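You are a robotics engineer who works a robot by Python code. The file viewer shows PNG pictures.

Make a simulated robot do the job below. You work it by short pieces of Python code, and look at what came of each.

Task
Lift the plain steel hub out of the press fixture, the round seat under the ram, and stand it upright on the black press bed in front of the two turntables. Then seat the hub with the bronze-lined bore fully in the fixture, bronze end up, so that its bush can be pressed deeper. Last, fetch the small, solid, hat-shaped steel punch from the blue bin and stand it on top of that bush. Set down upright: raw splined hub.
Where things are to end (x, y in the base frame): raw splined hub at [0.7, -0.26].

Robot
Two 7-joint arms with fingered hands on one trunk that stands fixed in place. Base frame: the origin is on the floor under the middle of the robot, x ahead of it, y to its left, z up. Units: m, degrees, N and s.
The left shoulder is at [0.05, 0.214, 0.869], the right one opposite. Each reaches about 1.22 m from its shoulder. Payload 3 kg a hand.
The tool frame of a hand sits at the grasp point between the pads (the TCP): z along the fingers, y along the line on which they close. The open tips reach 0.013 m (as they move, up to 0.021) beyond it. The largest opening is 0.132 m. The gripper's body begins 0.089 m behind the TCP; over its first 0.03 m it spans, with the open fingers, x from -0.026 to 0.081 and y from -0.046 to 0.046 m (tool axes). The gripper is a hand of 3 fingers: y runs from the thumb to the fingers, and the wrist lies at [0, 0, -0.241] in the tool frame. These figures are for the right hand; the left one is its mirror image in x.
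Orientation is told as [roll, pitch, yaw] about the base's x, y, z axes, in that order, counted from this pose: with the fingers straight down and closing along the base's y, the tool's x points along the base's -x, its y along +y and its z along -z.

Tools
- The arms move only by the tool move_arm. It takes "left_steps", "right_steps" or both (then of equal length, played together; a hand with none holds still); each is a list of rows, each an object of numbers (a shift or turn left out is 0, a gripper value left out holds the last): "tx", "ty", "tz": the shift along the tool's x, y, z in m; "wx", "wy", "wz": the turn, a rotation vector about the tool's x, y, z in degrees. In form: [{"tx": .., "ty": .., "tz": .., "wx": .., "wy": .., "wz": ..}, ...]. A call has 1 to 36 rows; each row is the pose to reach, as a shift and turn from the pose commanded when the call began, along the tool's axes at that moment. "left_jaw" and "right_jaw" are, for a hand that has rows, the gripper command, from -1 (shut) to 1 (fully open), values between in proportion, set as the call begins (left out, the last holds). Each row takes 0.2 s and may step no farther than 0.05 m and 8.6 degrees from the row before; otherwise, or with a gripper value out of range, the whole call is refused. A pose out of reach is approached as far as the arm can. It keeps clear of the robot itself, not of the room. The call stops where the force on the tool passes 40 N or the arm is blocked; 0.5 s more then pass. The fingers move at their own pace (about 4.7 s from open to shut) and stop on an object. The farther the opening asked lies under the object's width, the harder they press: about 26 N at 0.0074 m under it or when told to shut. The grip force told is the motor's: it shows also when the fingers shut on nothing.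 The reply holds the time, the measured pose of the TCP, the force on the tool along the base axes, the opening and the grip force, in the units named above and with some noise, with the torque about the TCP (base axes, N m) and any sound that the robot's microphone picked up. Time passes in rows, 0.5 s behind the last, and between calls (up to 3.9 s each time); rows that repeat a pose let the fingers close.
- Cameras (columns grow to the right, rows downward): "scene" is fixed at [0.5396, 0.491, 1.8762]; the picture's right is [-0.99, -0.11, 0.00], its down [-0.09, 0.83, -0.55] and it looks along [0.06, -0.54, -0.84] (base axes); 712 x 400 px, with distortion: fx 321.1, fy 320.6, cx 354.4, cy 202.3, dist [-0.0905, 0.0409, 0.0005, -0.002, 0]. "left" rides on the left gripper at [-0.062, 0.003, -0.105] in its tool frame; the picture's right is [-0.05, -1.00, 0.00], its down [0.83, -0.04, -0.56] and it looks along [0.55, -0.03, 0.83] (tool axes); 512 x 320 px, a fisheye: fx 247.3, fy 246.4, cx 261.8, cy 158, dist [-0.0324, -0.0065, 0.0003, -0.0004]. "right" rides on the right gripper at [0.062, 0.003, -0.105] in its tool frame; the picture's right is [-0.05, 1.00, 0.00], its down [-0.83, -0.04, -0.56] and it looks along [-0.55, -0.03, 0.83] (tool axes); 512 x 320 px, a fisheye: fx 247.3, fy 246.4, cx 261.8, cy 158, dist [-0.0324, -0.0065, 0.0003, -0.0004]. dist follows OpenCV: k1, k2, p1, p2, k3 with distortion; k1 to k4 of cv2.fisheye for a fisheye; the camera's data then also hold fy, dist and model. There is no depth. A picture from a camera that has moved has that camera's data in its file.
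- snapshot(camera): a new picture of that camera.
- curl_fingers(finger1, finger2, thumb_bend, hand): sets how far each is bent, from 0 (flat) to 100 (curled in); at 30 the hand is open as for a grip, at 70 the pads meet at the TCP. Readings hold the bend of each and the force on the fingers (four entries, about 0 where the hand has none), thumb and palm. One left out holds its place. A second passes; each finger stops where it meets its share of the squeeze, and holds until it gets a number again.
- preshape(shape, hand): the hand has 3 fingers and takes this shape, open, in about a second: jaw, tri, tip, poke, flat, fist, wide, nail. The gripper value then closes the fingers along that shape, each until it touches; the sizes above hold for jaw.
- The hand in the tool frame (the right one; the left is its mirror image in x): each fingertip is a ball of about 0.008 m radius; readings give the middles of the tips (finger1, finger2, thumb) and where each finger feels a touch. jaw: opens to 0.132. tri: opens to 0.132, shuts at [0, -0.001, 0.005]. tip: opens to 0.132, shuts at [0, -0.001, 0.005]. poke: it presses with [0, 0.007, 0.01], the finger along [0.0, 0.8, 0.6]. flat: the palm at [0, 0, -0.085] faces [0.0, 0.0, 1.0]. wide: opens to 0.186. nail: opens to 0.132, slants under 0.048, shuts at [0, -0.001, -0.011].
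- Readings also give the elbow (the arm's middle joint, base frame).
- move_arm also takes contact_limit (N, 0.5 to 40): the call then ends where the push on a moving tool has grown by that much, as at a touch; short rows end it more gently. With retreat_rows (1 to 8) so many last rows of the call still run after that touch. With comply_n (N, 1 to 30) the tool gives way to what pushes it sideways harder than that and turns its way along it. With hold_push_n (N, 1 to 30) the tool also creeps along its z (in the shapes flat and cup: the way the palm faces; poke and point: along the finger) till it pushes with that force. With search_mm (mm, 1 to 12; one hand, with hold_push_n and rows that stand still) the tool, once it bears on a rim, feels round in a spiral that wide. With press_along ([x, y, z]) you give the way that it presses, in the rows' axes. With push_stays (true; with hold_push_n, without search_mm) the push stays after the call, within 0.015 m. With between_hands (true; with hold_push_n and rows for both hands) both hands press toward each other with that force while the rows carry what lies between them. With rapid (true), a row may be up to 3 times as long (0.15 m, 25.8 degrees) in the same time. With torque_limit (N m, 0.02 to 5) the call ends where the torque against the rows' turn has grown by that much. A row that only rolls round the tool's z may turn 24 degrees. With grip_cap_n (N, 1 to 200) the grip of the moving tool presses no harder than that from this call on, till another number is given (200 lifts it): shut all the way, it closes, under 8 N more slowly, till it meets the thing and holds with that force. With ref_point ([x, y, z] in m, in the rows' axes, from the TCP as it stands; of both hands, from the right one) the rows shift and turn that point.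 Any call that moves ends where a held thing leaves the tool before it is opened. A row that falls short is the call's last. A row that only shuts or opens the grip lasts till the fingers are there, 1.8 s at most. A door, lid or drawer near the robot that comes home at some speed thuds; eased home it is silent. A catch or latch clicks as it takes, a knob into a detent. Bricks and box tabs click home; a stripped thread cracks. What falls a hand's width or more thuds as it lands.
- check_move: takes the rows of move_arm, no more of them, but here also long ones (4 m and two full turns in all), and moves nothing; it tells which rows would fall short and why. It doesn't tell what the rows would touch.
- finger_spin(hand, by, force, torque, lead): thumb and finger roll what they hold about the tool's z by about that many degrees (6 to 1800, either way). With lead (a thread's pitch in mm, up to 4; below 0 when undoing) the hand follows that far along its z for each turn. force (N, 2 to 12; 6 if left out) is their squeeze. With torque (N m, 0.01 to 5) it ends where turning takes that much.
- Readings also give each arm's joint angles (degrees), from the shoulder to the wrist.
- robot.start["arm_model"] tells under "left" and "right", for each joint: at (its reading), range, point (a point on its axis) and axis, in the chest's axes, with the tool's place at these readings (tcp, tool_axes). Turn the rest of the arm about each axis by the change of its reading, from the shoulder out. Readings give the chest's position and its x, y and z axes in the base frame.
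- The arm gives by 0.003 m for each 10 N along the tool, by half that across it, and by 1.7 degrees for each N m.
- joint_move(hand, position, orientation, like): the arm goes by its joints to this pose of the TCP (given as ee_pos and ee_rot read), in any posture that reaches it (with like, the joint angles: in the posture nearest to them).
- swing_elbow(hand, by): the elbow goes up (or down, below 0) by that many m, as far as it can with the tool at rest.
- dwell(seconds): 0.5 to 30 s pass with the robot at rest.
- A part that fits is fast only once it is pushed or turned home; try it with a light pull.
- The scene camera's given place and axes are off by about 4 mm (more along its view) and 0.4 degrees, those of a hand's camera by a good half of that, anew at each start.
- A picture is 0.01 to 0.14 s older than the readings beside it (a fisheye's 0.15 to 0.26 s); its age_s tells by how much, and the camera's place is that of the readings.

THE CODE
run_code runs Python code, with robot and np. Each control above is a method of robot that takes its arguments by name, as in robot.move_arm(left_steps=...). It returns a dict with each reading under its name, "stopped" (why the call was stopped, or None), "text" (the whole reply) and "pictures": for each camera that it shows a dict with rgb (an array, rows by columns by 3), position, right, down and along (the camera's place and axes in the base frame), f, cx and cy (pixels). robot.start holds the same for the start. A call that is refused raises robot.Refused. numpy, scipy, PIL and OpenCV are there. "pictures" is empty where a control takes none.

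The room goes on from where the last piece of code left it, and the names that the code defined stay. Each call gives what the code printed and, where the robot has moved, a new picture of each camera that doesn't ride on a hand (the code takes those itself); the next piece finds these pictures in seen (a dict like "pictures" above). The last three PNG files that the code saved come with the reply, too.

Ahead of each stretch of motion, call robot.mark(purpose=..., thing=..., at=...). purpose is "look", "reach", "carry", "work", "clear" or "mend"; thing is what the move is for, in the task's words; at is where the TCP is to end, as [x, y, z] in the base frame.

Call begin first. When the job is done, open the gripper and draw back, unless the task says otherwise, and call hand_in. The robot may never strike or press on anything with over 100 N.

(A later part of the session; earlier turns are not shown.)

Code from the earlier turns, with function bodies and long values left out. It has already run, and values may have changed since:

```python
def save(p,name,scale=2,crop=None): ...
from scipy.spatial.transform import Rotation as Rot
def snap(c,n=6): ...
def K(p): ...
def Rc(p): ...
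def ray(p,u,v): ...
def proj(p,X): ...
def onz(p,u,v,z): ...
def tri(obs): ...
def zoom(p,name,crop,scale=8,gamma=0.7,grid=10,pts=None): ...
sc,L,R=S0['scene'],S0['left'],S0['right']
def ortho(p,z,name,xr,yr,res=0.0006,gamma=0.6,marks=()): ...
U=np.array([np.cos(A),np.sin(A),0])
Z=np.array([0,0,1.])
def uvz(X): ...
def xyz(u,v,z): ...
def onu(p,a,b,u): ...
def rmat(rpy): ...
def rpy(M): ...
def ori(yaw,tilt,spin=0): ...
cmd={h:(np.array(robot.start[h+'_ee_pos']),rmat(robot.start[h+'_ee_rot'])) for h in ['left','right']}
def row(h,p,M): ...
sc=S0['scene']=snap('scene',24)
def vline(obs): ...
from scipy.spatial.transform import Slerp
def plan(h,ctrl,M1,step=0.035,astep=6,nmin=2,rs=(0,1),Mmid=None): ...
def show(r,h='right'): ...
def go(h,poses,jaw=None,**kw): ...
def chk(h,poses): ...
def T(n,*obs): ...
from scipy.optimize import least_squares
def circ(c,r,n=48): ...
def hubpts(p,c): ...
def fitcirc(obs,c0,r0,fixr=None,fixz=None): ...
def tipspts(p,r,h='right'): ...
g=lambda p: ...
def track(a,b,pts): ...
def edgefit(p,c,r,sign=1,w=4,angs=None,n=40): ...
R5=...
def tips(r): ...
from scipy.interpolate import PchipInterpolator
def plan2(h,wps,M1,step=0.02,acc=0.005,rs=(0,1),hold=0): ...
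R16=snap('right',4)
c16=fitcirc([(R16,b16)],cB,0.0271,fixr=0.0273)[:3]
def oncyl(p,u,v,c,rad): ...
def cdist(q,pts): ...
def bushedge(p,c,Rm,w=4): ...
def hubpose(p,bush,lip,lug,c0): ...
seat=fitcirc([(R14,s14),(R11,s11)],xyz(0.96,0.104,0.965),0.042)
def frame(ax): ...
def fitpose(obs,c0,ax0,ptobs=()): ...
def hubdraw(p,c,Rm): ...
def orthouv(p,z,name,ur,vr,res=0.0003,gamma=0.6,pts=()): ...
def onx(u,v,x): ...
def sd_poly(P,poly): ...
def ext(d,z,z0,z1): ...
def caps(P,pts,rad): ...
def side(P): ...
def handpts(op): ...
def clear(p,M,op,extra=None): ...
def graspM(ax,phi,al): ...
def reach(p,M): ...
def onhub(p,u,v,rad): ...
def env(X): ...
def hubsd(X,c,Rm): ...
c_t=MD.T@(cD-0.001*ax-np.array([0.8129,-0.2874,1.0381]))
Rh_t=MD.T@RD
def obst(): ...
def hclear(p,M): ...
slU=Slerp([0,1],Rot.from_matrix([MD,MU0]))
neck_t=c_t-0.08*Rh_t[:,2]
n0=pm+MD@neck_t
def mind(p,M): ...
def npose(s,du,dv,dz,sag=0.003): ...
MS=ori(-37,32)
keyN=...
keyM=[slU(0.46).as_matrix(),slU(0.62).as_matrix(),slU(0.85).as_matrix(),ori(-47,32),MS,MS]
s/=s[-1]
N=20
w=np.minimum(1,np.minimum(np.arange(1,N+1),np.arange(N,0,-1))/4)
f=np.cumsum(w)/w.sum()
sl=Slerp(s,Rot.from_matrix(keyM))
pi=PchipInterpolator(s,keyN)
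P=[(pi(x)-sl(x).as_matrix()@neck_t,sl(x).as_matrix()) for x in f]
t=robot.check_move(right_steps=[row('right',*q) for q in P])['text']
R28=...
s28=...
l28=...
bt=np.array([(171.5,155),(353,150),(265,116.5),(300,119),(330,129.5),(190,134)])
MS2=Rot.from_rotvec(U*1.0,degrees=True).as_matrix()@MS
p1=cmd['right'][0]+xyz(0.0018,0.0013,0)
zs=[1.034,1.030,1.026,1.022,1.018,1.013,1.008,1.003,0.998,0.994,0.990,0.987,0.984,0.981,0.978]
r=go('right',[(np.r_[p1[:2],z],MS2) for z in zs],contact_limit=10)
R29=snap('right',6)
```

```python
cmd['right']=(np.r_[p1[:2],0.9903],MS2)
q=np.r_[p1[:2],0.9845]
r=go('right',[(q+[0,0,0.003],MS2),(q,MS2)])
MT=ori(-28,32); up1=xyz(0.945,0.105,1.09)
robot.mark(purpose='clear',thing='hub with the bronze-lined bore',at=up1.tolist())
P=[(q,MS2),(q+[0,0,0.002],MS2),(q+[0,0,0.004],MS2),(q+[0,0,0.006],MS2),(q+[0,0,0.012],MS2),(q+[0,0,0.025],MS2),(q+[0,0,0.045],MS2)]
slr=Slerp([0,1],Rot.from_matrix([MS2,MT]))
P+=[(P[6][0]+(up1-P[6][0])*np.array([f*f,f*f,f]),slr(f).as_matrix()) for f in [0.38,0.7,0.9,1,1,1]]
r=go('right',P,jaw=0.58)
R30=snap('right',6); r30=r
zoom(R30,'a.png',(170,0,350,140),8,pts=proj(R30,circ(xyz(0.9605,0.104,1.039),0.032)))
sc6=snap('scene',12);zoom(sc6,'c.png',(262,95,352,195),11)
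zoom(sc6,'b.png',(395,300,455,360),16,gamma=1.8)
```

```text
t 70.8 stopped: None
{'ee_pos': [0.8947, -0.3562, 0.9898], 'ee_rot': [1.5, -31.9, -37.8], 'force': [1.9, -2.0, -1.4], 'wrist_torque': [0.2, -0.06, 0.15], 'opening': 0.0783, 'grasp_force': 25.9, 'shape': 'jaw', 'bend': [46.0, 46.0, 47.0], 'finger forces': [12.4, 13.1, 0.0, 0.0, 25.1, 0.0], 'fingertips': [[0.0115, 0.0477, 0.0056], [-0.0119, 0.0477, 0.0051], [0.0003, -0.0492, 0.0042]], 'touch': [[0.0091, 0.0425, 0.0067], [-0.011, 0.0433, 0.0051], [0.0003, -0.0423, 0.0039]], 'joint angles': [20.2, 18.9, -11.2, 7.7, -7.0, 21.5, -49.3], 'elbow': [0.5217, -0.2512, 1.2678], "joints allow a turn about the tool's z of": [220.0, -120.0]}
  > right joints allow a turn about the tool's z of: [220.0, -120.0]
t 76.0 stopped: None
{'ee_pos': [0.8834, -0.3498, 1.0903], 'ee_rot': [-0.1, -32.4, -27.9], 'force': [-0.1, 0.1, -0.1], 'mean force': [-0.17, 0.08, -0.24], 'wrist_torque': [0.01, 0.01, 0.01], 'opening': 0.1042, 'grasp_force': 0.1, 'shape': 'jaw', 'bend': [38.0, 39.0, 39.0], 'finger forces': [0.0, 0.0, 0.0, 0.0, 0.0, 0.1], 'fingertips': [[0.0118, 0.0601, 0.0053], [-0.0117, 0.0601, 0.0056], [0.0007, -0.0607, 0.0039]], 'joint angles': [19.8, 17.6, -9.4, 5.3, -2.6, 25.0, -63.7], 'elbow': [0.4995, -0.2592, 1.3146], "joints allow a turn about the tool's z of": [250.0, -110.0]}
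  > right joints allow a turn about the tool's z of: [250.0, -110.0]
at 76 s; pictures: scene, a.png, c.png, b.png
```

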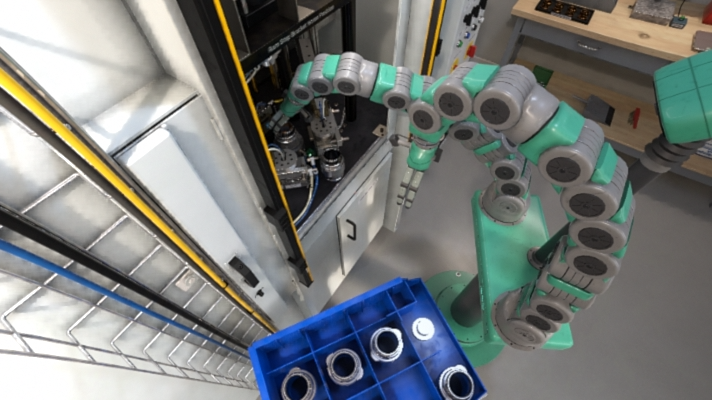

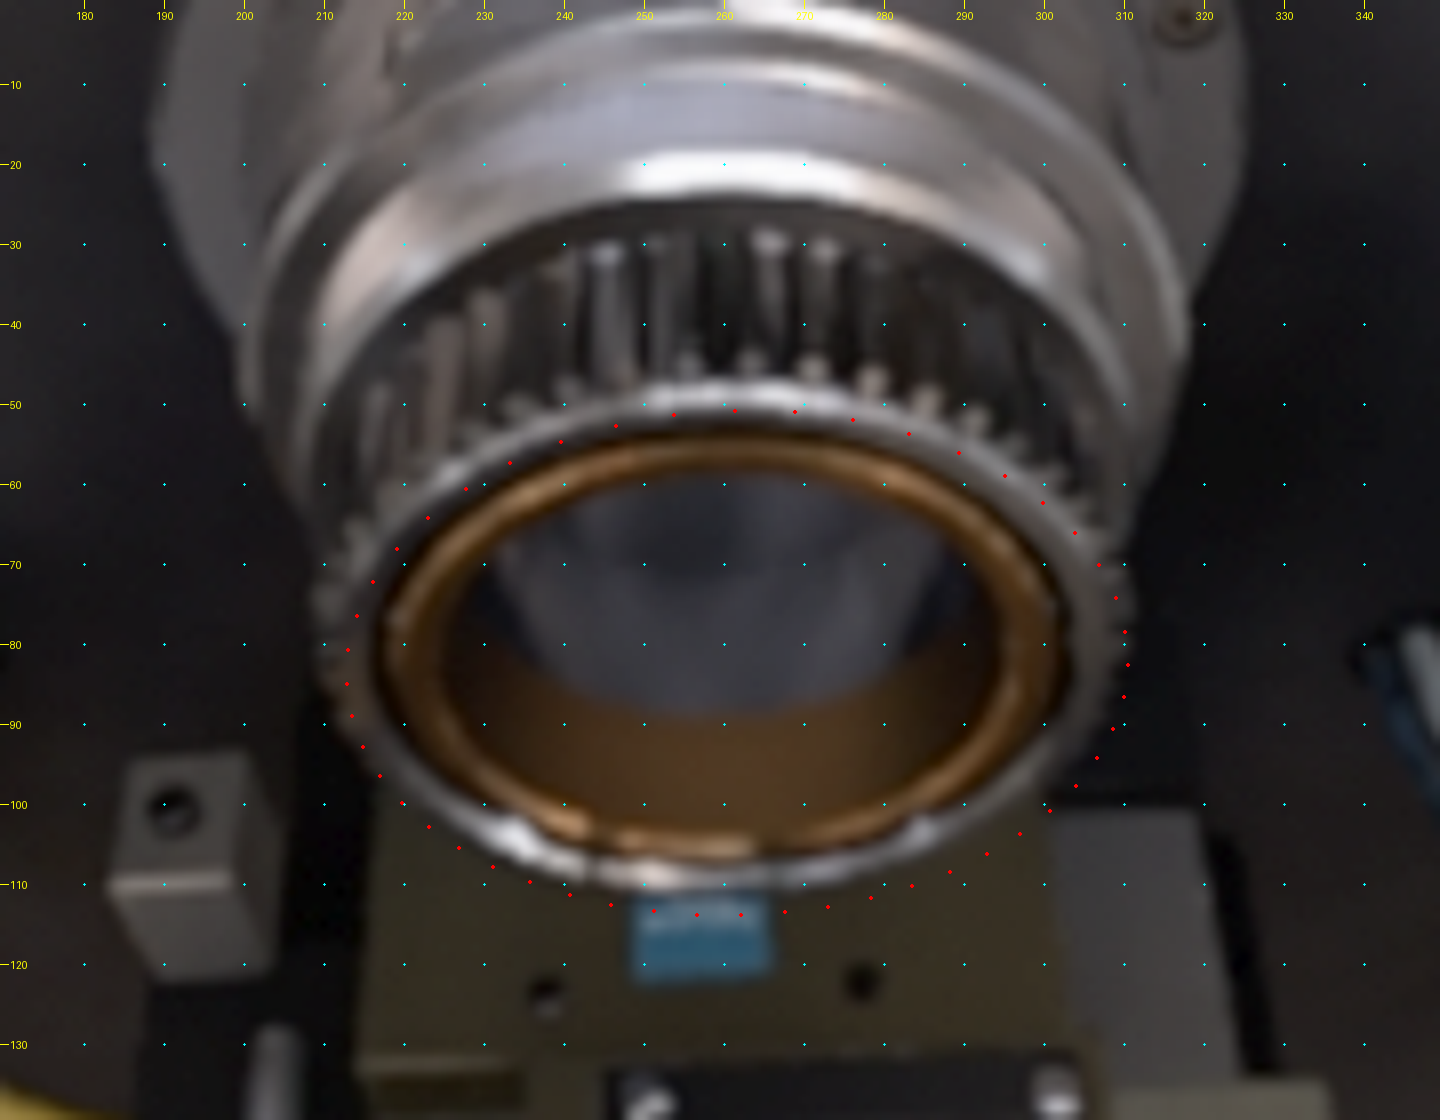

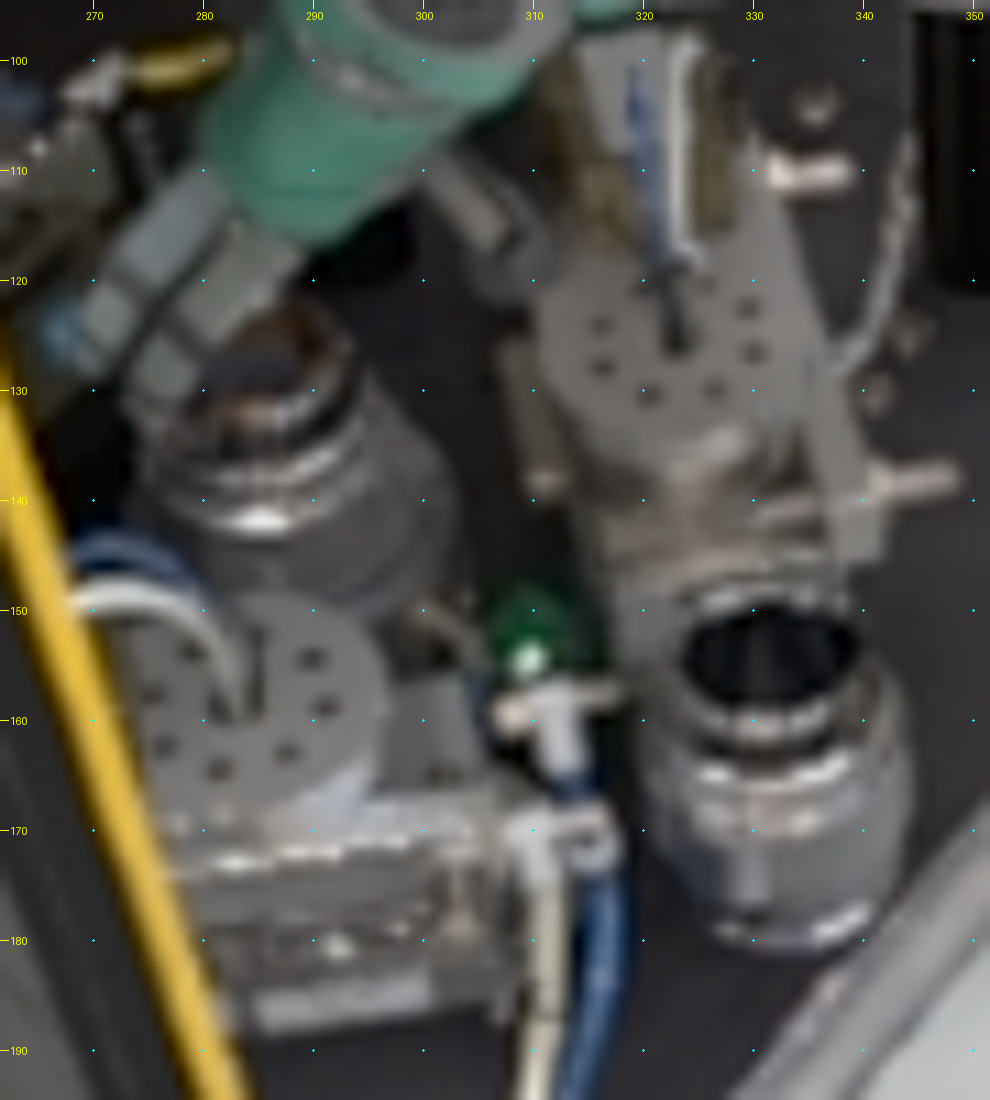

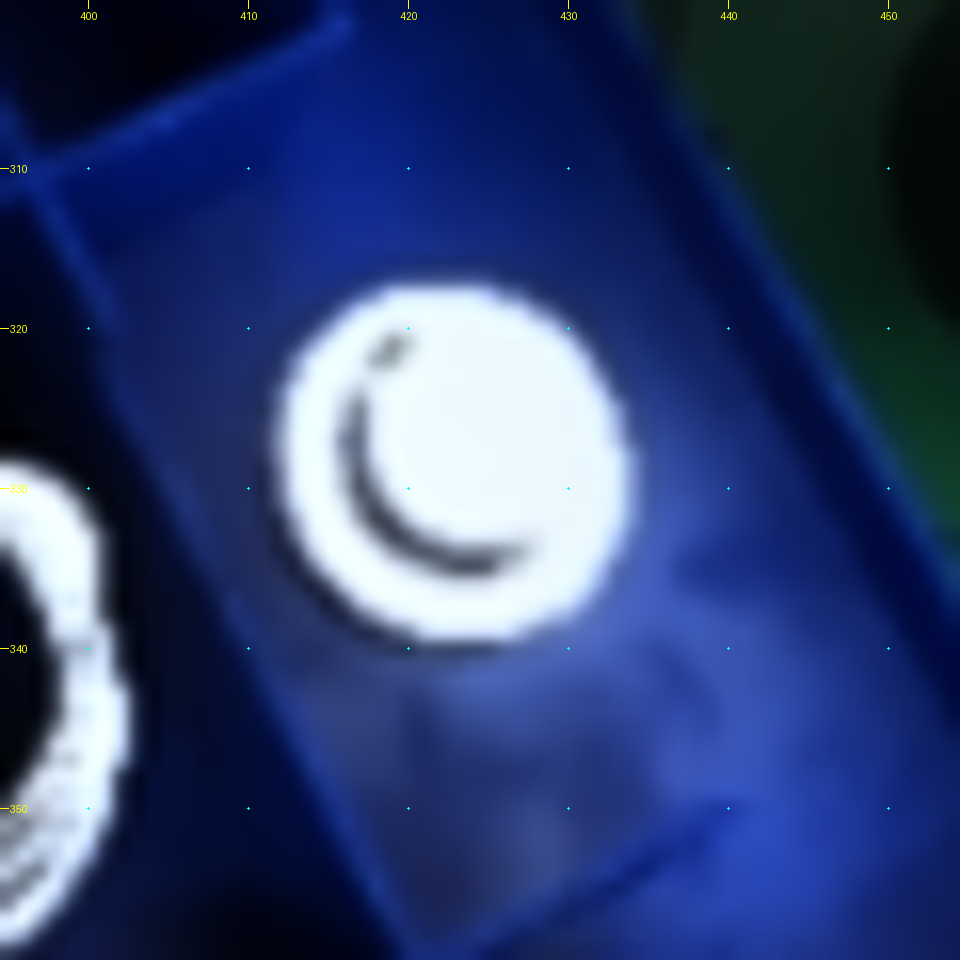

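```python
e30=np.array([(211,80),(308.5,79),(258,111),(262,47),(228,104.5),(288,104.5),(226,56.5),(295,56.5)])
cS=fitcirc([(R30,e30)],xyz(0.96,0.104,1.039),0.032,fixr=0.032)[:3]
b30=np.array([(217.5,81),(302.3,80),(258,107),(262,54),(232,60.5),(289,61.5),(232,101.5),(286,101)])
fitcirc([(R30,b30)],cS,0.027,fixr=0.0273)
e5=np.array([(210,74),(314,73),(260,111),(264,38.5),(230,104),(225,50),(300,50)])
print('raw hub when seated');fitcirc([(R5,e5)],cS,0.032,fixr=0.032)
T('corner',(sc,420.5,277.5),(L,190,115));T('corner',(sc,420.5,277.5),(L,196,105));T('corner',(sc,420.5,277.5),(L,153,109));T('step',(sc,407,279),(L,153,109))
T('rim div',(sc,385.5,290),(L,110.5,100));T('rim div2',(sc,346,311),(L,67.5,68))
for z in [0.9,0.93,0.98,1.02]:
    print(z,[onz(sc,*a,z)[:2] for a in [(423,328),(420.5,277.5),(486,390),(400,277),(416,300.5),(397,310.5),(421,361),(440,350)]])
ortho(sc,0.905,'a.png',(0.2,0.6),(0.1,0.55),res=0.0004,gamma=0.9)
ortho(L,0.905,'b.png',(0.2,0.6),(0.1,0.55),res=0.0004,gamma=0.8)
ortho(sc,0.985,'c.png',(0.2,0.6),(0.1,0.55),res=0.0004,gamma=0.9)
```

```text
centre [ 0.895  -0.3595  1.0372] uvz [0.959  0.1028 1.0372] r 0.0320 rms 0.16
centre [ 0.895  -0.3595  1.0375] uvz [0.959  0.1028 1.0375] r 0.0273 rms 0.50
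raw hub when seated
centre [ 0.8976 -0.3578  1.0366] uvz [0.9605 0.1054 1.0366] r 0.0320 rms 0.15
corner [0.378  0.133  0.9345] uvz [0.2713 0.2949 0.9345] [[-0.7, 0.1], [0.6, 1.0]]
corner [0.3789 0.1244 0.9093] uvz [0.2762 0.2877 0.9093] [[-2.3, 0.2], [1.8, 3.4]]
corner [0.4085 0.1582 0.9963] uvz [0.2864 0.3315 0.9963] [[-7.6, -0.1], [5.7, 12.3]]
step [0.4264 0.1617 0.9878] uvz [0.3006 0.343  0.9878] [[-0.8, -0.0], [0.7, 1.2]]
rim div [0.4814 0.2082 1.0123] uvz [0.3273 0.4098 1.0123] [[1.4, 0.1], [-1.0, -2.2]]
rim div2 [0.5786 0.2748 0.9991] uvz [0.3819 0.5143 0.9991] [[2.9, 0.8], [-1.5, -4.0]]
0.9 [array([0.3612, 0.2745]), array([0.3701, 0.1194]), array([0.1885, 0.422 ]), array([0.4351, 0.1245]), array([0.3832, 0.1947]), array([0.4398, 0.2311]), array([0.3659, 0.3653]), array([0.3121, 0.331 ])]
0.93 [array([0.3667, 0.2812]), array([0.3753, 0.1309]), array([0.1993, 0.4241]), array([0.4383, 0.1358]), array([0.388 , 0.2039]), array([0.4428, 0.2391]), array([0.3712, 0.3691]), array([0.3191, 0.3359])]
0.98 [array([0.3758, 0.2923]), array([0.384 , 0.1499]), array([0.2172, 0.4276]), array([0.4437, 0.1546]), array([0.396, 0.219]), array([0.4479, 0.2524]), array([0.3801, 0.3756]), array([0.3307, 0.3441])]
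1.02 [array([0.3831, 0.3011]), array([0.3909, 0.1651]), array([0.2316, 0.4305]), array([0.448 , 0.1696]), array([0.4024, 0.2312]), array([0.452, 0.263]), array([0.3872, 0.3807]), array([0.3401, 0.3506])]
at 76 s; pictures: a.png, b.png, c.png
```

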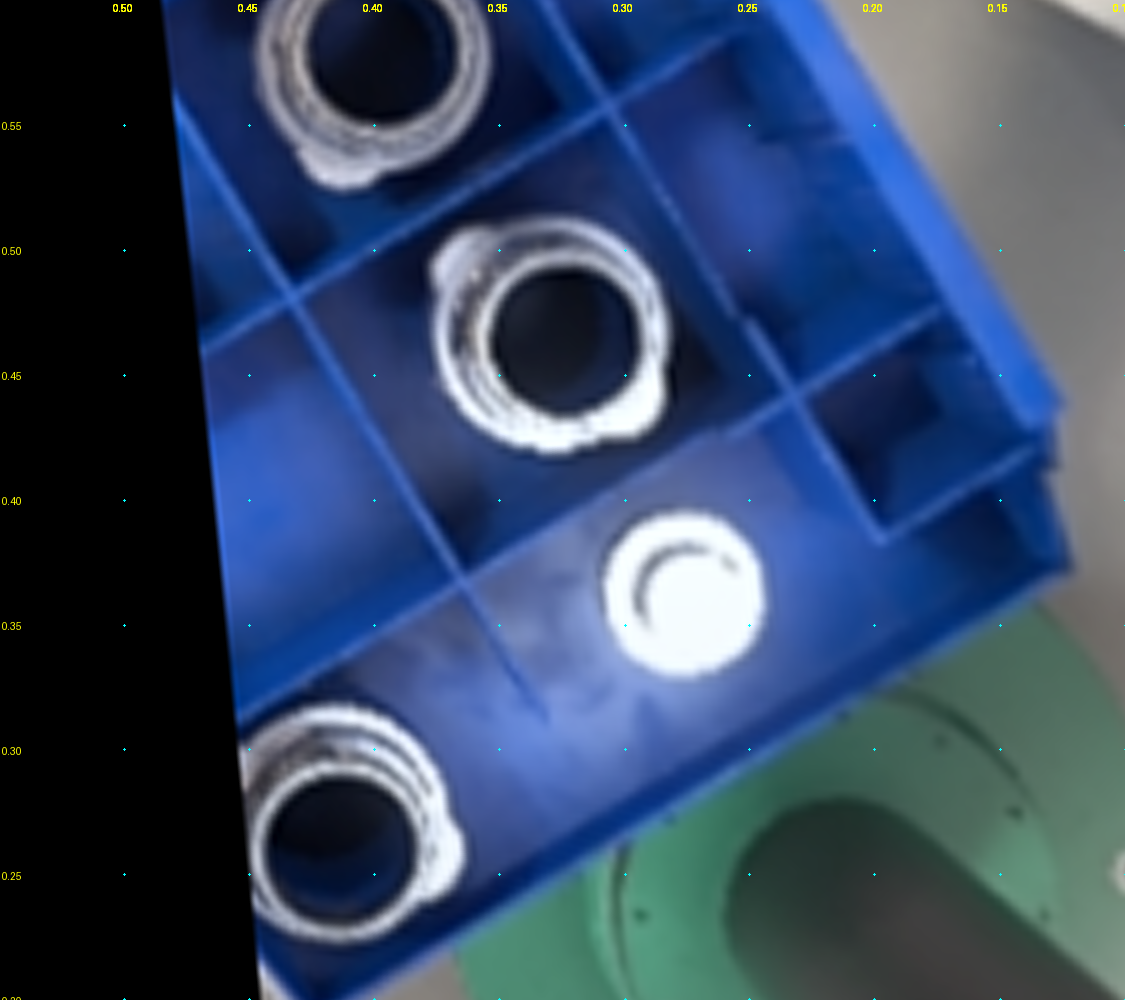

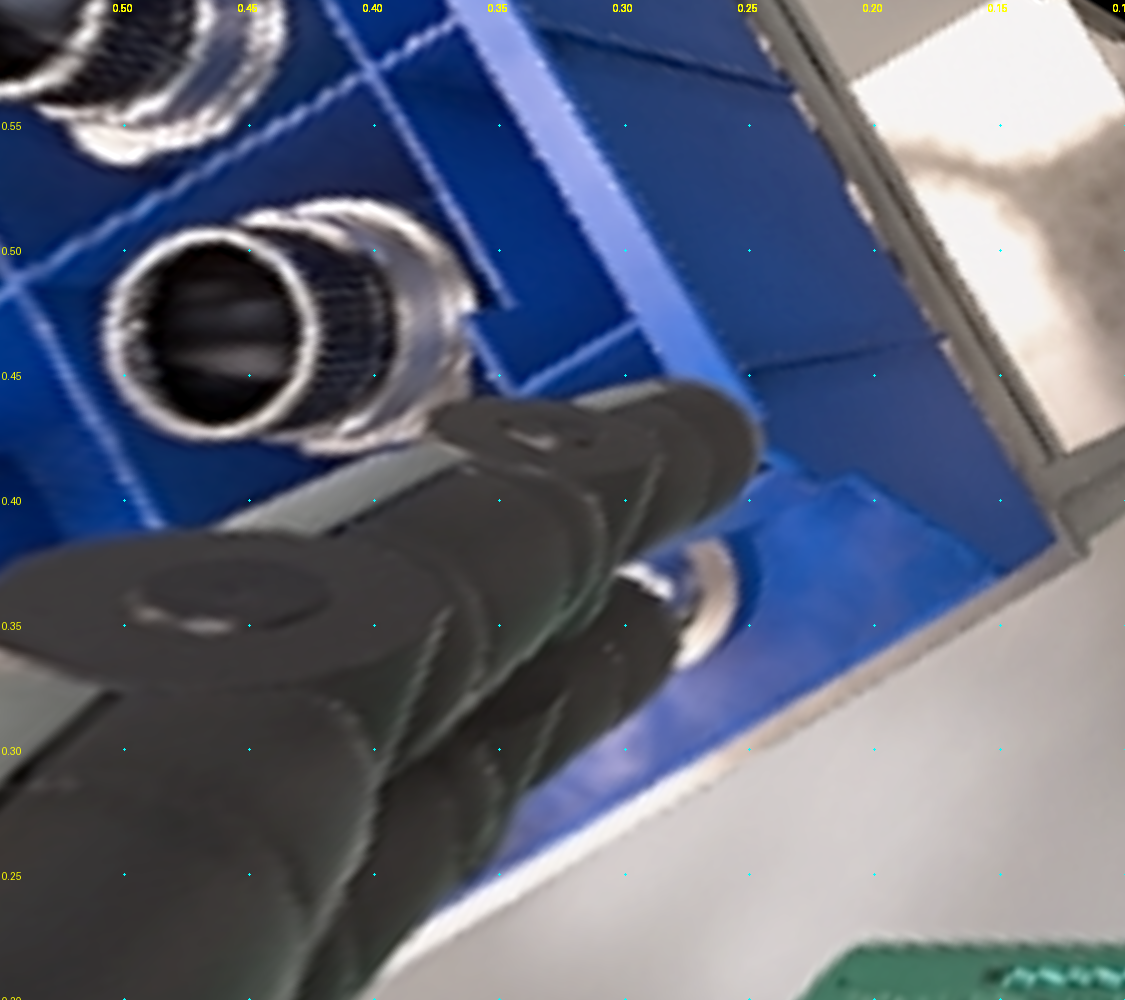

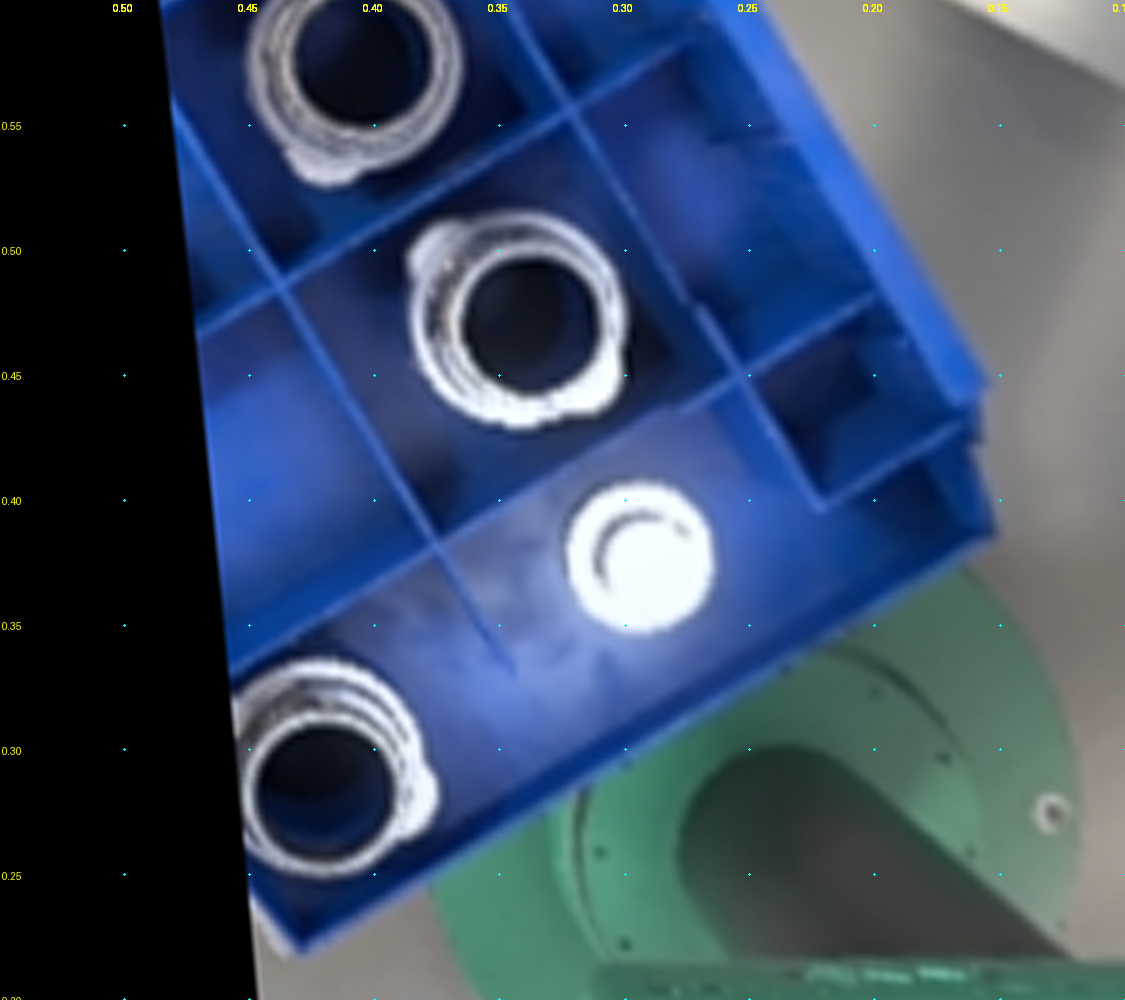

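```python
aB=np.array([np.cos(np.radians(30)),np.sin(np.radians(30)),0]); bB=np.cross(Z,aB)
pun=np.array([0.3625,0.276,0.92]); MK=ori(29,32)
PR=plan2('right',[xyz(0.86,0.112,1.125),xyz(0.64,0.09,1.16),[0.47,-0.07,1.15],[0.365,0.15,1.09],pun-0.03*aB+[0,0,0.075]],MK,step=0.042,acc=0.008,rs=(0.25,0.92),hold=2)
N=len(PR);pl0,Ml0=cmd['left'];sh=np.array([0.05,0.214,0])
nL=N-5;w=np.minimum(1,np.minimum(np.arange(1,nL+1),np.arange(nL,0,-1))/4);f=np.r_[np.cumsum(w)/w.sum(),np.ones(5)]
PLf=[(sh+Rot.from_euler('z',86*x,degrees=True).apply(pl0-sh),Rot.from_euler('z',86*x,degrees=True).as_matrix()@Ml0) for x in f]
print(N,PLf[-1][0],[round(float(np.linalg.norm(a[0]-b[0])),2) for a,b in zip(PR,PLf)])
print([clear(p,M,0.1)[:2] for p,M in PR[:12]])
print(robot.check_move(left_steps=[row('left',*q) for q in PLf+[PLf[-1]]*2],right_steps=[row('right',*q) for q in PR+[(pun+[0,0,0.04],MK),(pun,MK)]])['text'])
zoom(L,'a.png',(0,0,512,320),2.5,grid=20,pts=proj(L,[p-[0,0,0.03] for p,M in PLf]))
```

```text
29 [0.3113 0.5828 1.2154] [0.56, 0.55, 0.53, 0.51, 0.49, 0.48, 0.47, 0.47, 0.47, 0.48, 0.48, 0.48, 0.48, 0.47, 0.47, 0.47, 0.46, 0.45, 0.45, 0.44, 0.43, 0.42, 0.41, 0.4, 0.39, 0.39, 0.39, 0.39, 0.39]
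[(0.0448, 'Lbox'), (0.0451, 'Lbox'), (0.0459, 'Lhose'), (0.0462, 'Lhose'), (0.047, 'Rhose'), (0.0635, 'Rhose'), (0.0917, 'Rhose'), (0.1114, 'raw'), (0.1236, 'raw'), (0.1444, 'raw'), (0.1602, 'raw'), (0.1781, 'raw')]
every row is in reach
left fingertips at the last pose, as now bent (base frame): [[0.251, 0.626, 1.21], [0.24, 0.605, 1.21], [0.379, 0.55, 1.211]]
right fingertips at the last pose, as now bent (base frame): [[0.325, 0.325, 0.908], [0.344, 0.335, 0.92], [0.393, 0.223, 0.915]]
at 76 s; pictures: scene, a.png
```

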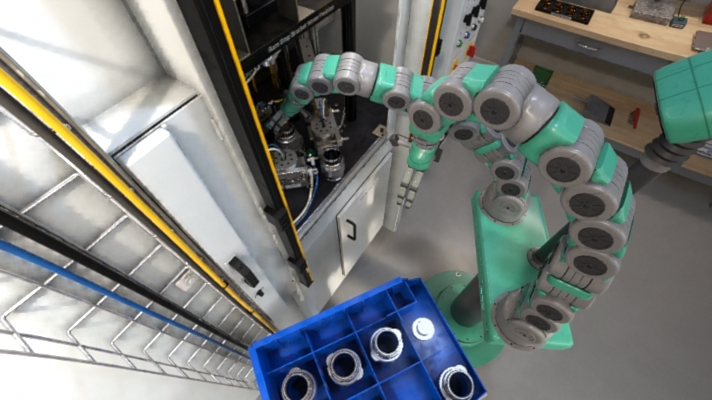

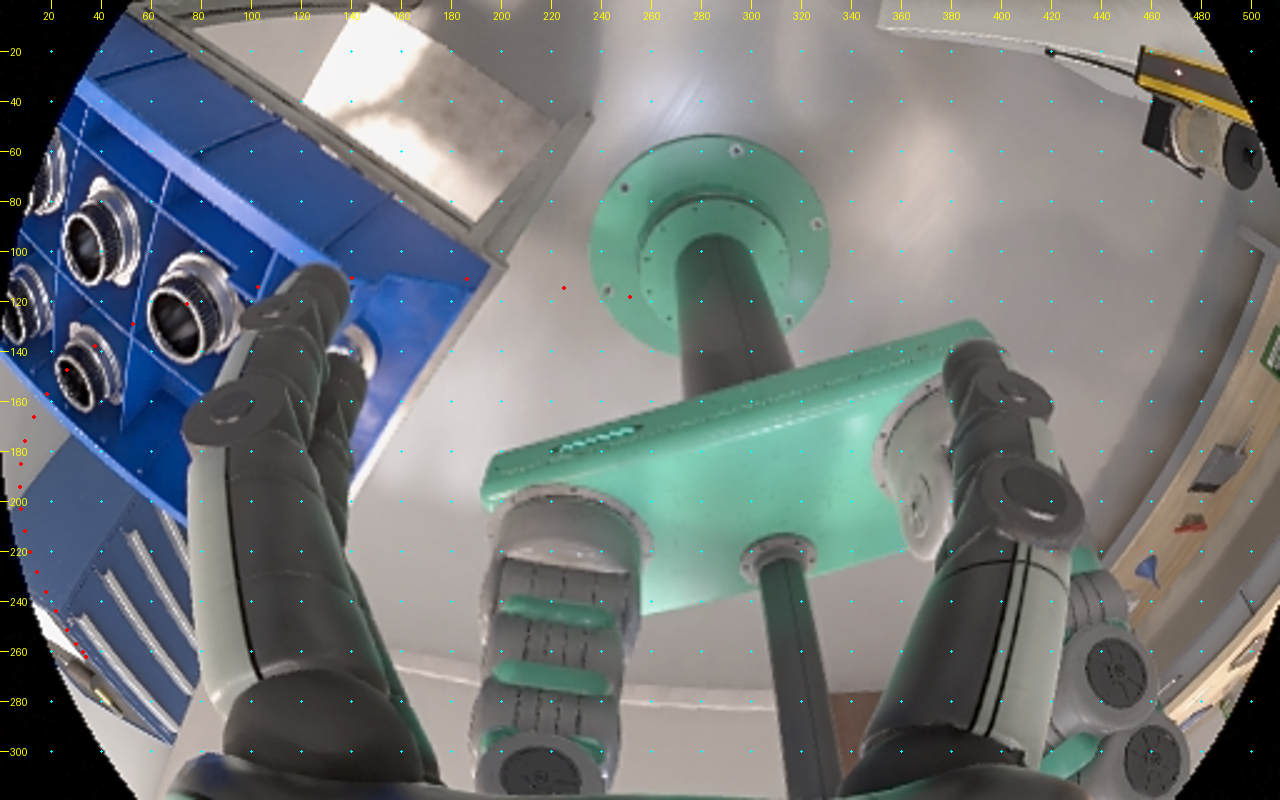

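```python
robot.mark(purpose='reach',thing='hat-shaped steel punch',at=pun.tolist())
r=robot.move_arm(left_steps=[row('left',*q) for q in PLf],right_steps=[row('right',*q) for q in PR],right_jaw=-0.1)
show(r);show(r,'left')
if not r['stopped']: cmd['left']=PLf[-1];cmd['right']=PR[-1]
R31=snap('right',6); L31=snap('left',6); sc7=snap('scene',12)
zoom(R31,'a.png',(0,0,512,320),3,grid=20,gamma=0.9)
zoom(R31,'b.png',(200,20,330,130),10,gamma=1)
zoom(L31,'c.png',(0,0,512,320),3,grid=20,gamma=0.9)
```

```text
t 82.4 stopped: stopped in row 27 (right hand): the arm was blocked (forearm on the robot's body); the commanded pose is now the measured one
{'ee_pos': [0.3371, 0.2495, 1.0068], 'ee_rot': [-0.4, -32.0, 28.8], 'force': [-0.2, 0.6, 0.4], 'wrist_torque': [-0.01, 0.01, 0.01], 'opening': 0.0592, 'grasp_force': 0.1, 'shape': 'jaw', 'bend': [52.0, 52.0, 52.0], 'finger forces': [0.0, 0.0, 0.0, 0.0, 0.0, 0.1], 'fingertips': [[0.0125, 0.0375, 0.0052], [-0.0127, 0.0378, 0.0048], [0.0004, -0.0393, 0.0048]], 'joint angles': [-62.4, 2.2, -14.2, 29.6, 13.2, 10.0, -56.5], 'elbow': [0.0596, 0.0332, 1.3933], "joints allow a turn about the tool's z of": [0.0, -170.0]}
  > left joints allow a turn about the tool's z of: [290.0, -80.0]
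  > right joints allow a turn about the tool's z of: [0.0, -170.0]
  > the right forearm leant on something, up to 28 N
  > stops so far: 1
  > stopped in row 27 (right hand): the arm was blocked (forearm on the robot's body); the commanded pose is now the measured one
t 82.4 stopped: stopped in row 27 (right hand): the arm was blocked (forearm on the robot's body); the commanded pose is now the measured one
{'ee_pos': [0.3113, 0.5839, 1.2142], 'ee_rot': [0.3, -0.1, 63.6], 'force': [0.7, 0.9, -0.5], 'wrist_torque': [0.02, 0.0, -0.03], 'opening': 0.132, 'grasp_force': 0.1, 'shape': 'jaw', 'bend': [30.0, 30.0, 30.0], 'finger forces': [0.0, 0.0, 0.1, 0.1, 0.0, 0.0], 'fingertips': [[-0.0125, 0.0746, 0.005], [0.0118, 0.0736, 0.0051], [-0.0002, -0.0745, 0.0045]], 'joint angles': [22.4, 1.9, 15.4, 13.8, -34.2, 38.0, 112.4], 'elbow': [0.1289, 0.4159, 1.4806], "joints allow a turn about the tool's z of": [290.0, -80.0]}
  > left joints allow a turn about the tool's z of: [290.0, -80.0]
  > right joints allow a turn about the tool's z of: [0.0, -170.0]
  > the right forearm leant on something, up to 28 N
  > stops so far: 1
  > stopped in row 27 (right hand): the arm was blocked (forearm on the robot's body); the commanded pose is now the measured one
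at 82 s; pictures: scene, a.png, b.png, c.png
```

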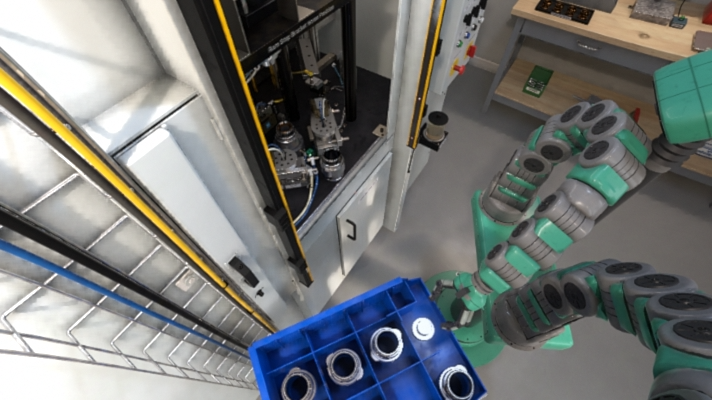

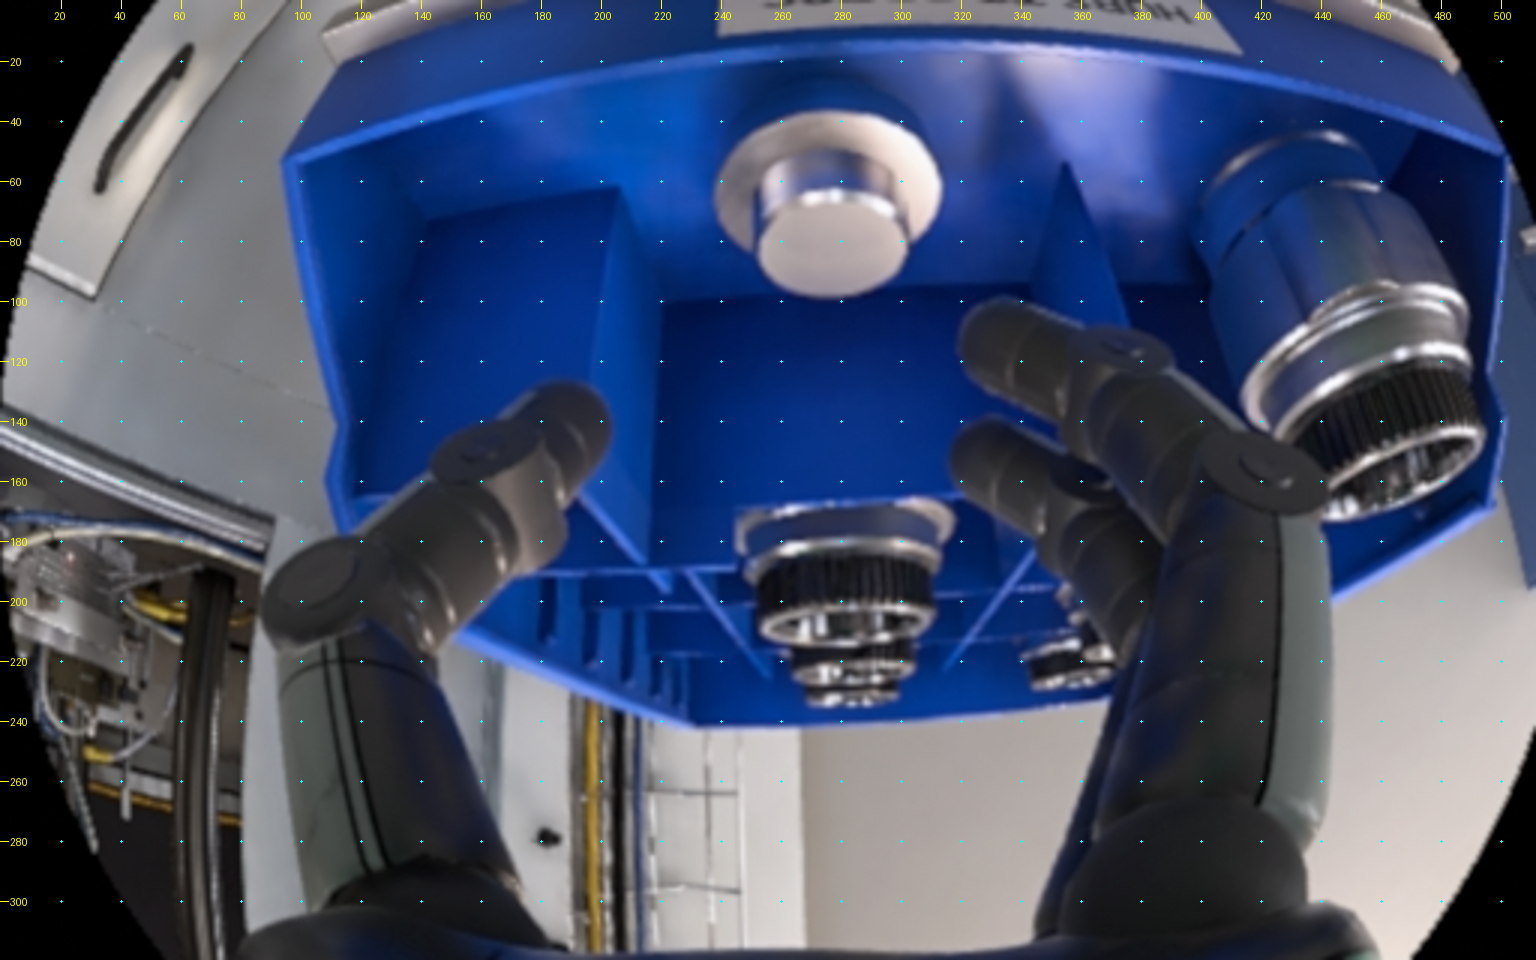

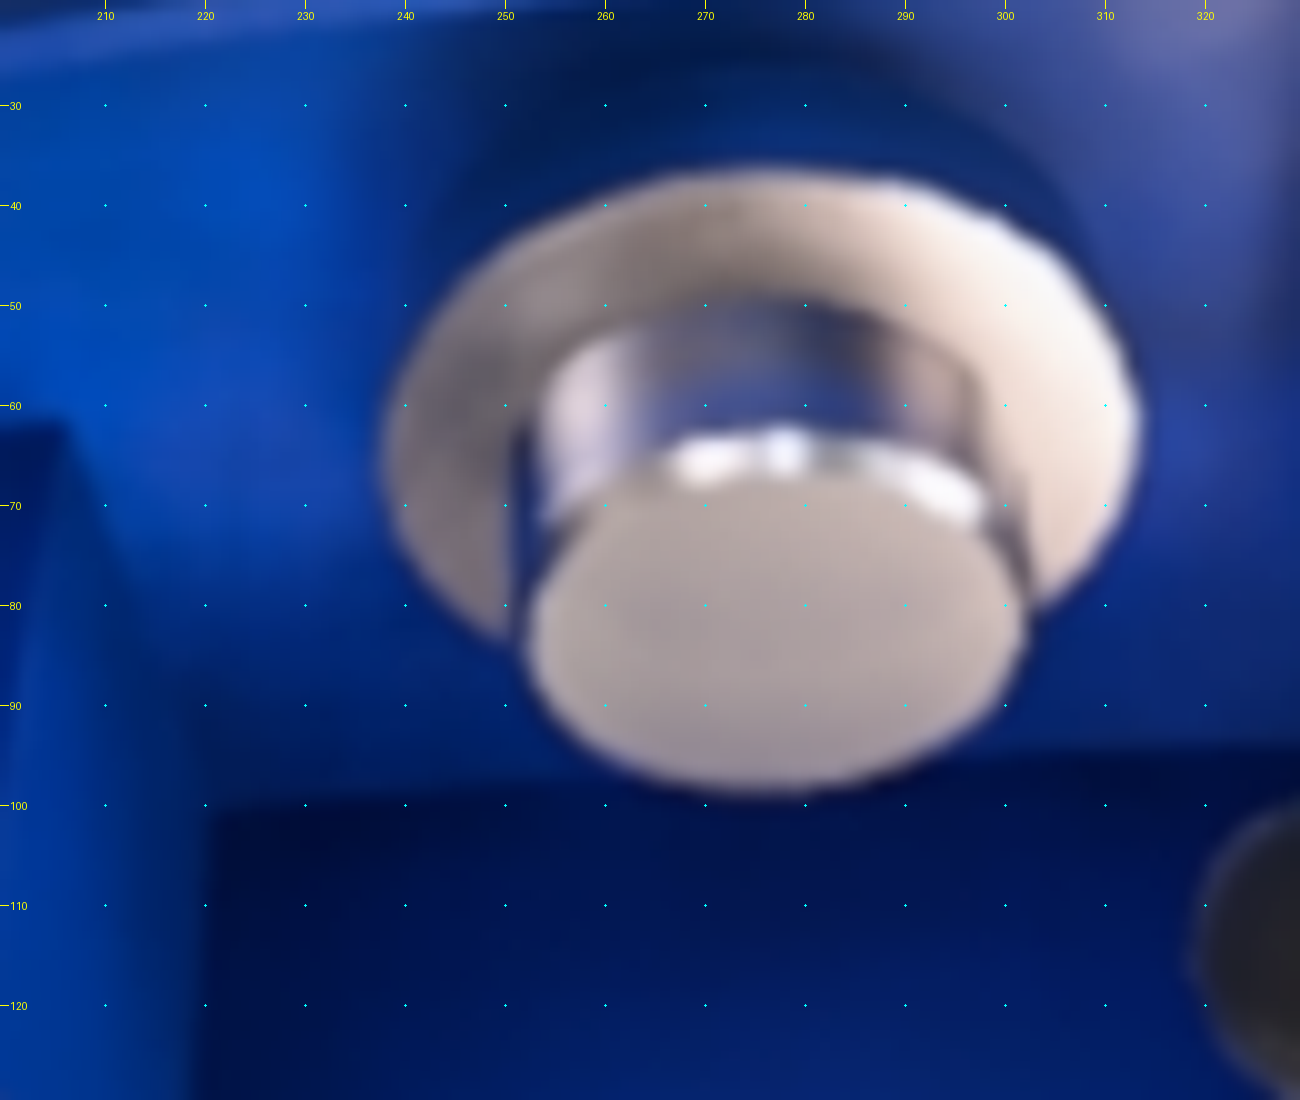

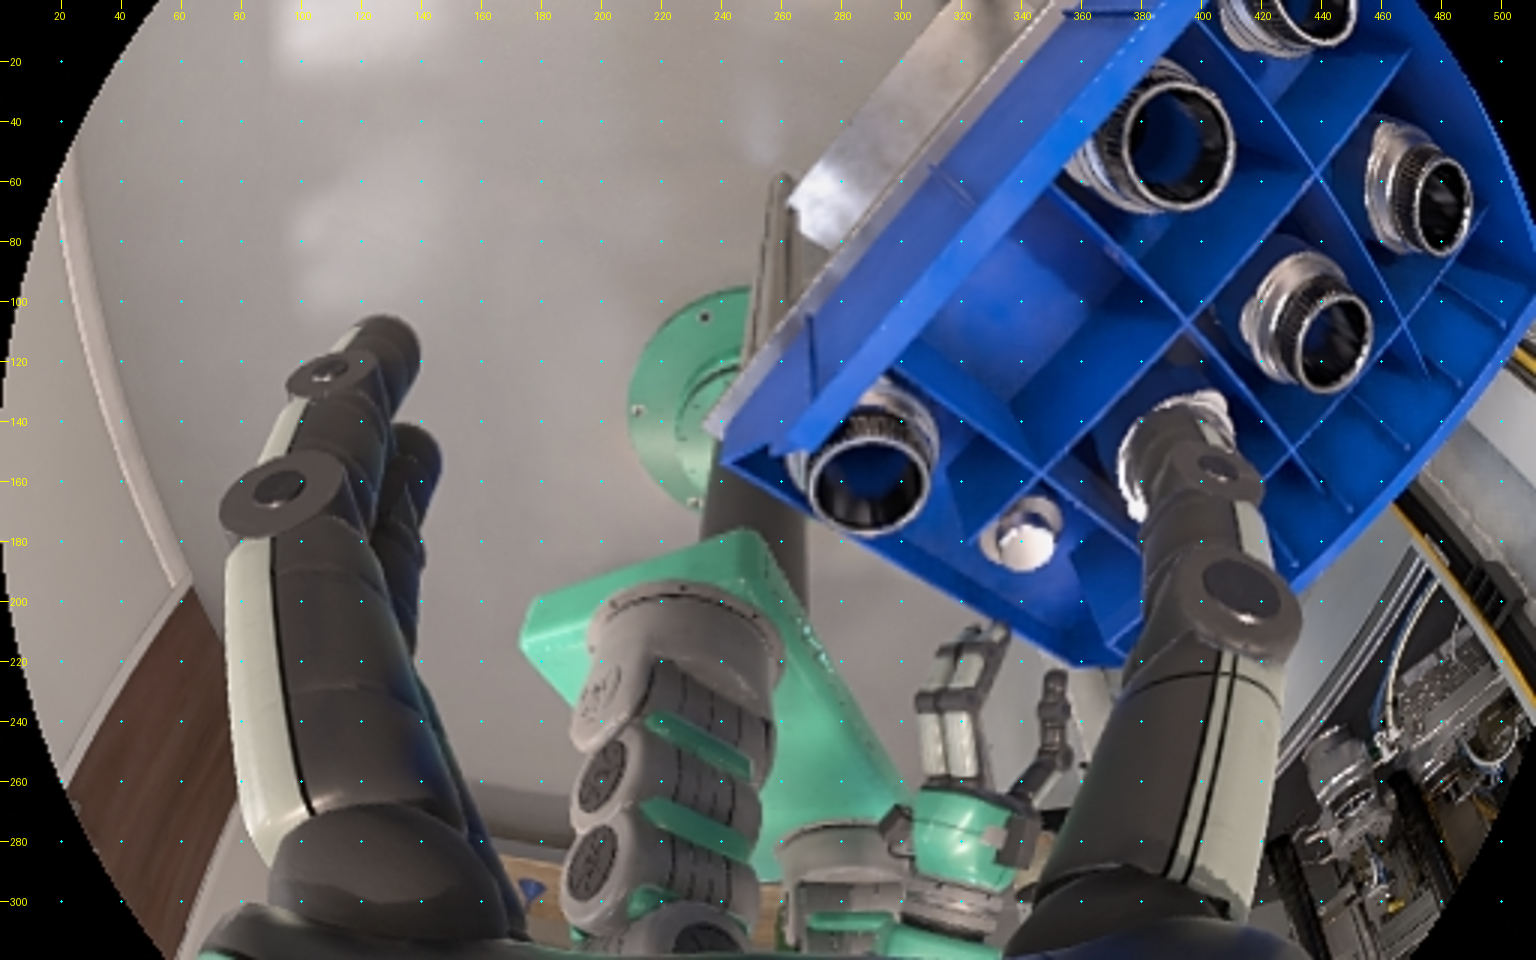

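```python
AM=robot.start['arm_model']['right'];CH=np.array(robot.start['chest position'])
def fk(q):
    Rm=np.eye(3);t=np.zeros(3);pts=[]
    for i in range(7):
        p=np.array(AM['point'][i]);pts.append(Rm@p+t+CH);Ri=Rot.from_rotvec(np.array(AM['axis'][i])*(q[i]-AM['at'][i]),degrees=True).as_matrix()
        t=Rm@(p-Ri@p)+t;Rm=Rm@Ri
    return Rm@AM['tcp']+t+CH,Rm@np.array(AM['tool_axes']).T,np.array(pts)
q0=np.array(r['right_joint angles']);p,M,pts_=fk(q0);print(p,rpy(M),pts_[3],r['right_elbow'])
def ik(p,M,j3,q):
    def res(x):
        a,b,_=fk(x);return np.r_[(a-p)*100,Rot.from_matrix(b@M.T).as_rotvec()*20,x[2]-j3]
    s=least_squares(res,q);return s.x,s.cost
for hdg,pp in [(29,cmd['right'][0]),(29,pun),(38,pun)]:
    for j3 in [-14,-7,0,7,14]:
        q,c=ik(pp,ori(hdg,32),j3,q0);print(hdg,q.round(1),round(c,3),fk(q)[2][3])
T('neck',(sc7,668,152),(L,311,222))
print('neck base',onz(L,311,222,0.865),vline([(sc,660,165),(L,320,260)]))
pt31=np.array([(252.3,83),(302,81),(276,98.8),(277,67),(259,94),(295,93.5),(259,71.5),(296,72.5)])
pb31=np.array([(237.5,65),(313.5,62),(276,36),(250,44),(302,42.5),(242,76),(309,75),(241,53.5),(310,51)])
ct=T('punch top',(R31,277,83),(L31,341.5,181.5),(sc7,424.7,326.3))
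cb=T('brim',(R31,275.5,63),(sc7,422.7,328.3))
pT=fitcirc([(R31,pt31)],ct,0.02,fixz=ct[2]);pB=fitcirc([(R31,pb31)],cb,0.03,fixz=cb[2])
zoom(L31,'c.png',(310,150,380,210),16,gamma=1)
zoom(R31,'b.png',(200,10,350,130),8,gamma=0.5)
zoom(sc7,'a.png',(400,40,712,360),4,grid=20,gamma=0.9,pts=proj(sc7,pts_))
print('floor',[onz(R31,*a,0.897) for a in [(206,62),(220,100),(354,53),(342,94)]])
```

```text
[0.2522 0.1097 1.0527] [ -0.4249 -31.9015  28.7273] [ 0.0213 -0.0157  1.4672] [0.0596, 0.0332, 1.3933]
29 [  27.9   20.   -13.3   10.  -143.6  -12.7   43.7] 26.847 [ 0.4452 -0.2989  1.1904]
29 [  18.8   20.3   -6.7   10.2 -149.6  -13.2   42.3] 23.179 [ 0.4536 -0.2945  1.1945]
29 [   9.6   20.2   -0.    10.5 -155.5  -13.3   40.8] 22.068 [ 0.4572 -0.2886  1.199 ]
29 [   0.4   19.8    6.7   10.9 -161.7  -12.9   39.5] 23.312 [ 0.4556 -0.2823  1.2039]
29 [  -3.5   19.6   13.3   -2.8   12.3   31.3 -135.3] 24.648 [ 0.4439 -0.3121  1.1988]
29 [-56.7  12.8 -14.   20.3  -4.2  11.7 -36.9] 0.0 [0.1342 0.1245 1.3263]
29 [-74.9  14.8  -7.   29.7 -96.6   5.6  61.6] 0.0 [0.0909 0.1543 1.3068]
29 [-76.   13.6   0.   22.8 -44.9  11.1  -7.9] 0.0 [0.1426 0.1325 1.3343]
29 [-84.3  13.2   7.   24.3 -65.6  12.    7.2] 0.0 [0.1534 0.1256 1.3367]
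29 [-90.5  12.1  14.   25.1 -79.7  14.1  13.6] 0.0 [0.1752 0.1084 1.3378]
38 [-52.2  12.3 -14.   20.8   6.7   9.9 -57.8] 0.0 [0.1567 0.1125 1.3345]
38 [-62.9  13.1  -7.   21.7 -16.5   9.2 -40.6] 0.0 [0.1574 0.121  1.3381]
38 [-74.3  13.5   0.   23.5 -45.6   8.7 -15.6] 0.0 [0.1525 0.1273 1.3378]
38 [-83.5  13.1   7.   26.8 -81.1   9.4  16.9] 0.029 [0.1578 0.1227 1.339 ]
38 [-88.4  11.9  14.   28.3 -97.5  12.2  25.6] 0.0 [0.1868 0.1004 1.3421]
neck [ 0.0912 -0.0086  1.2553] uvz [0.0846 0.0352 1.2553] [[-110.4, 35.9], [19.6, 127.1]]
neck base [-0.0422  0.0009  0.865 ] (array([-0.0664, -0.0027,  0.    ]), array([-0.0574, -0.0335,  0.    ]))
punch top [0.3641 0.2777 0.9308] uvz [0.1912 0.4161 0.9308] [[1.3, -1.7], [0.1, 1.2], [-0.8, 0.4]]
brim [0.3641 0.2771 0.9094] uvz [0.1913 0.4156 0.9094] [[0.6, -0.1], [-0.1, -0.2]]
centre [0.3673 0.2783 0.9308] uvz [0.1937 0.4182 0.9308] r 0.0198 rms 0.38
centre [0.3667 0.2783 0.9094] uvz [0.1931 0.4179 0.9094] r 0.0325 rms 0.18
floor [array([0.3978, 0.2241, 0.897 ]), array([0.4481, 0.2545, 0.897 ]), array([0.3272, 0.3392, 0.897 ]), array([0.3807, 0.3699, 0.897 ])]
at 82 s; pictures: c.png, b.png, a.png
```

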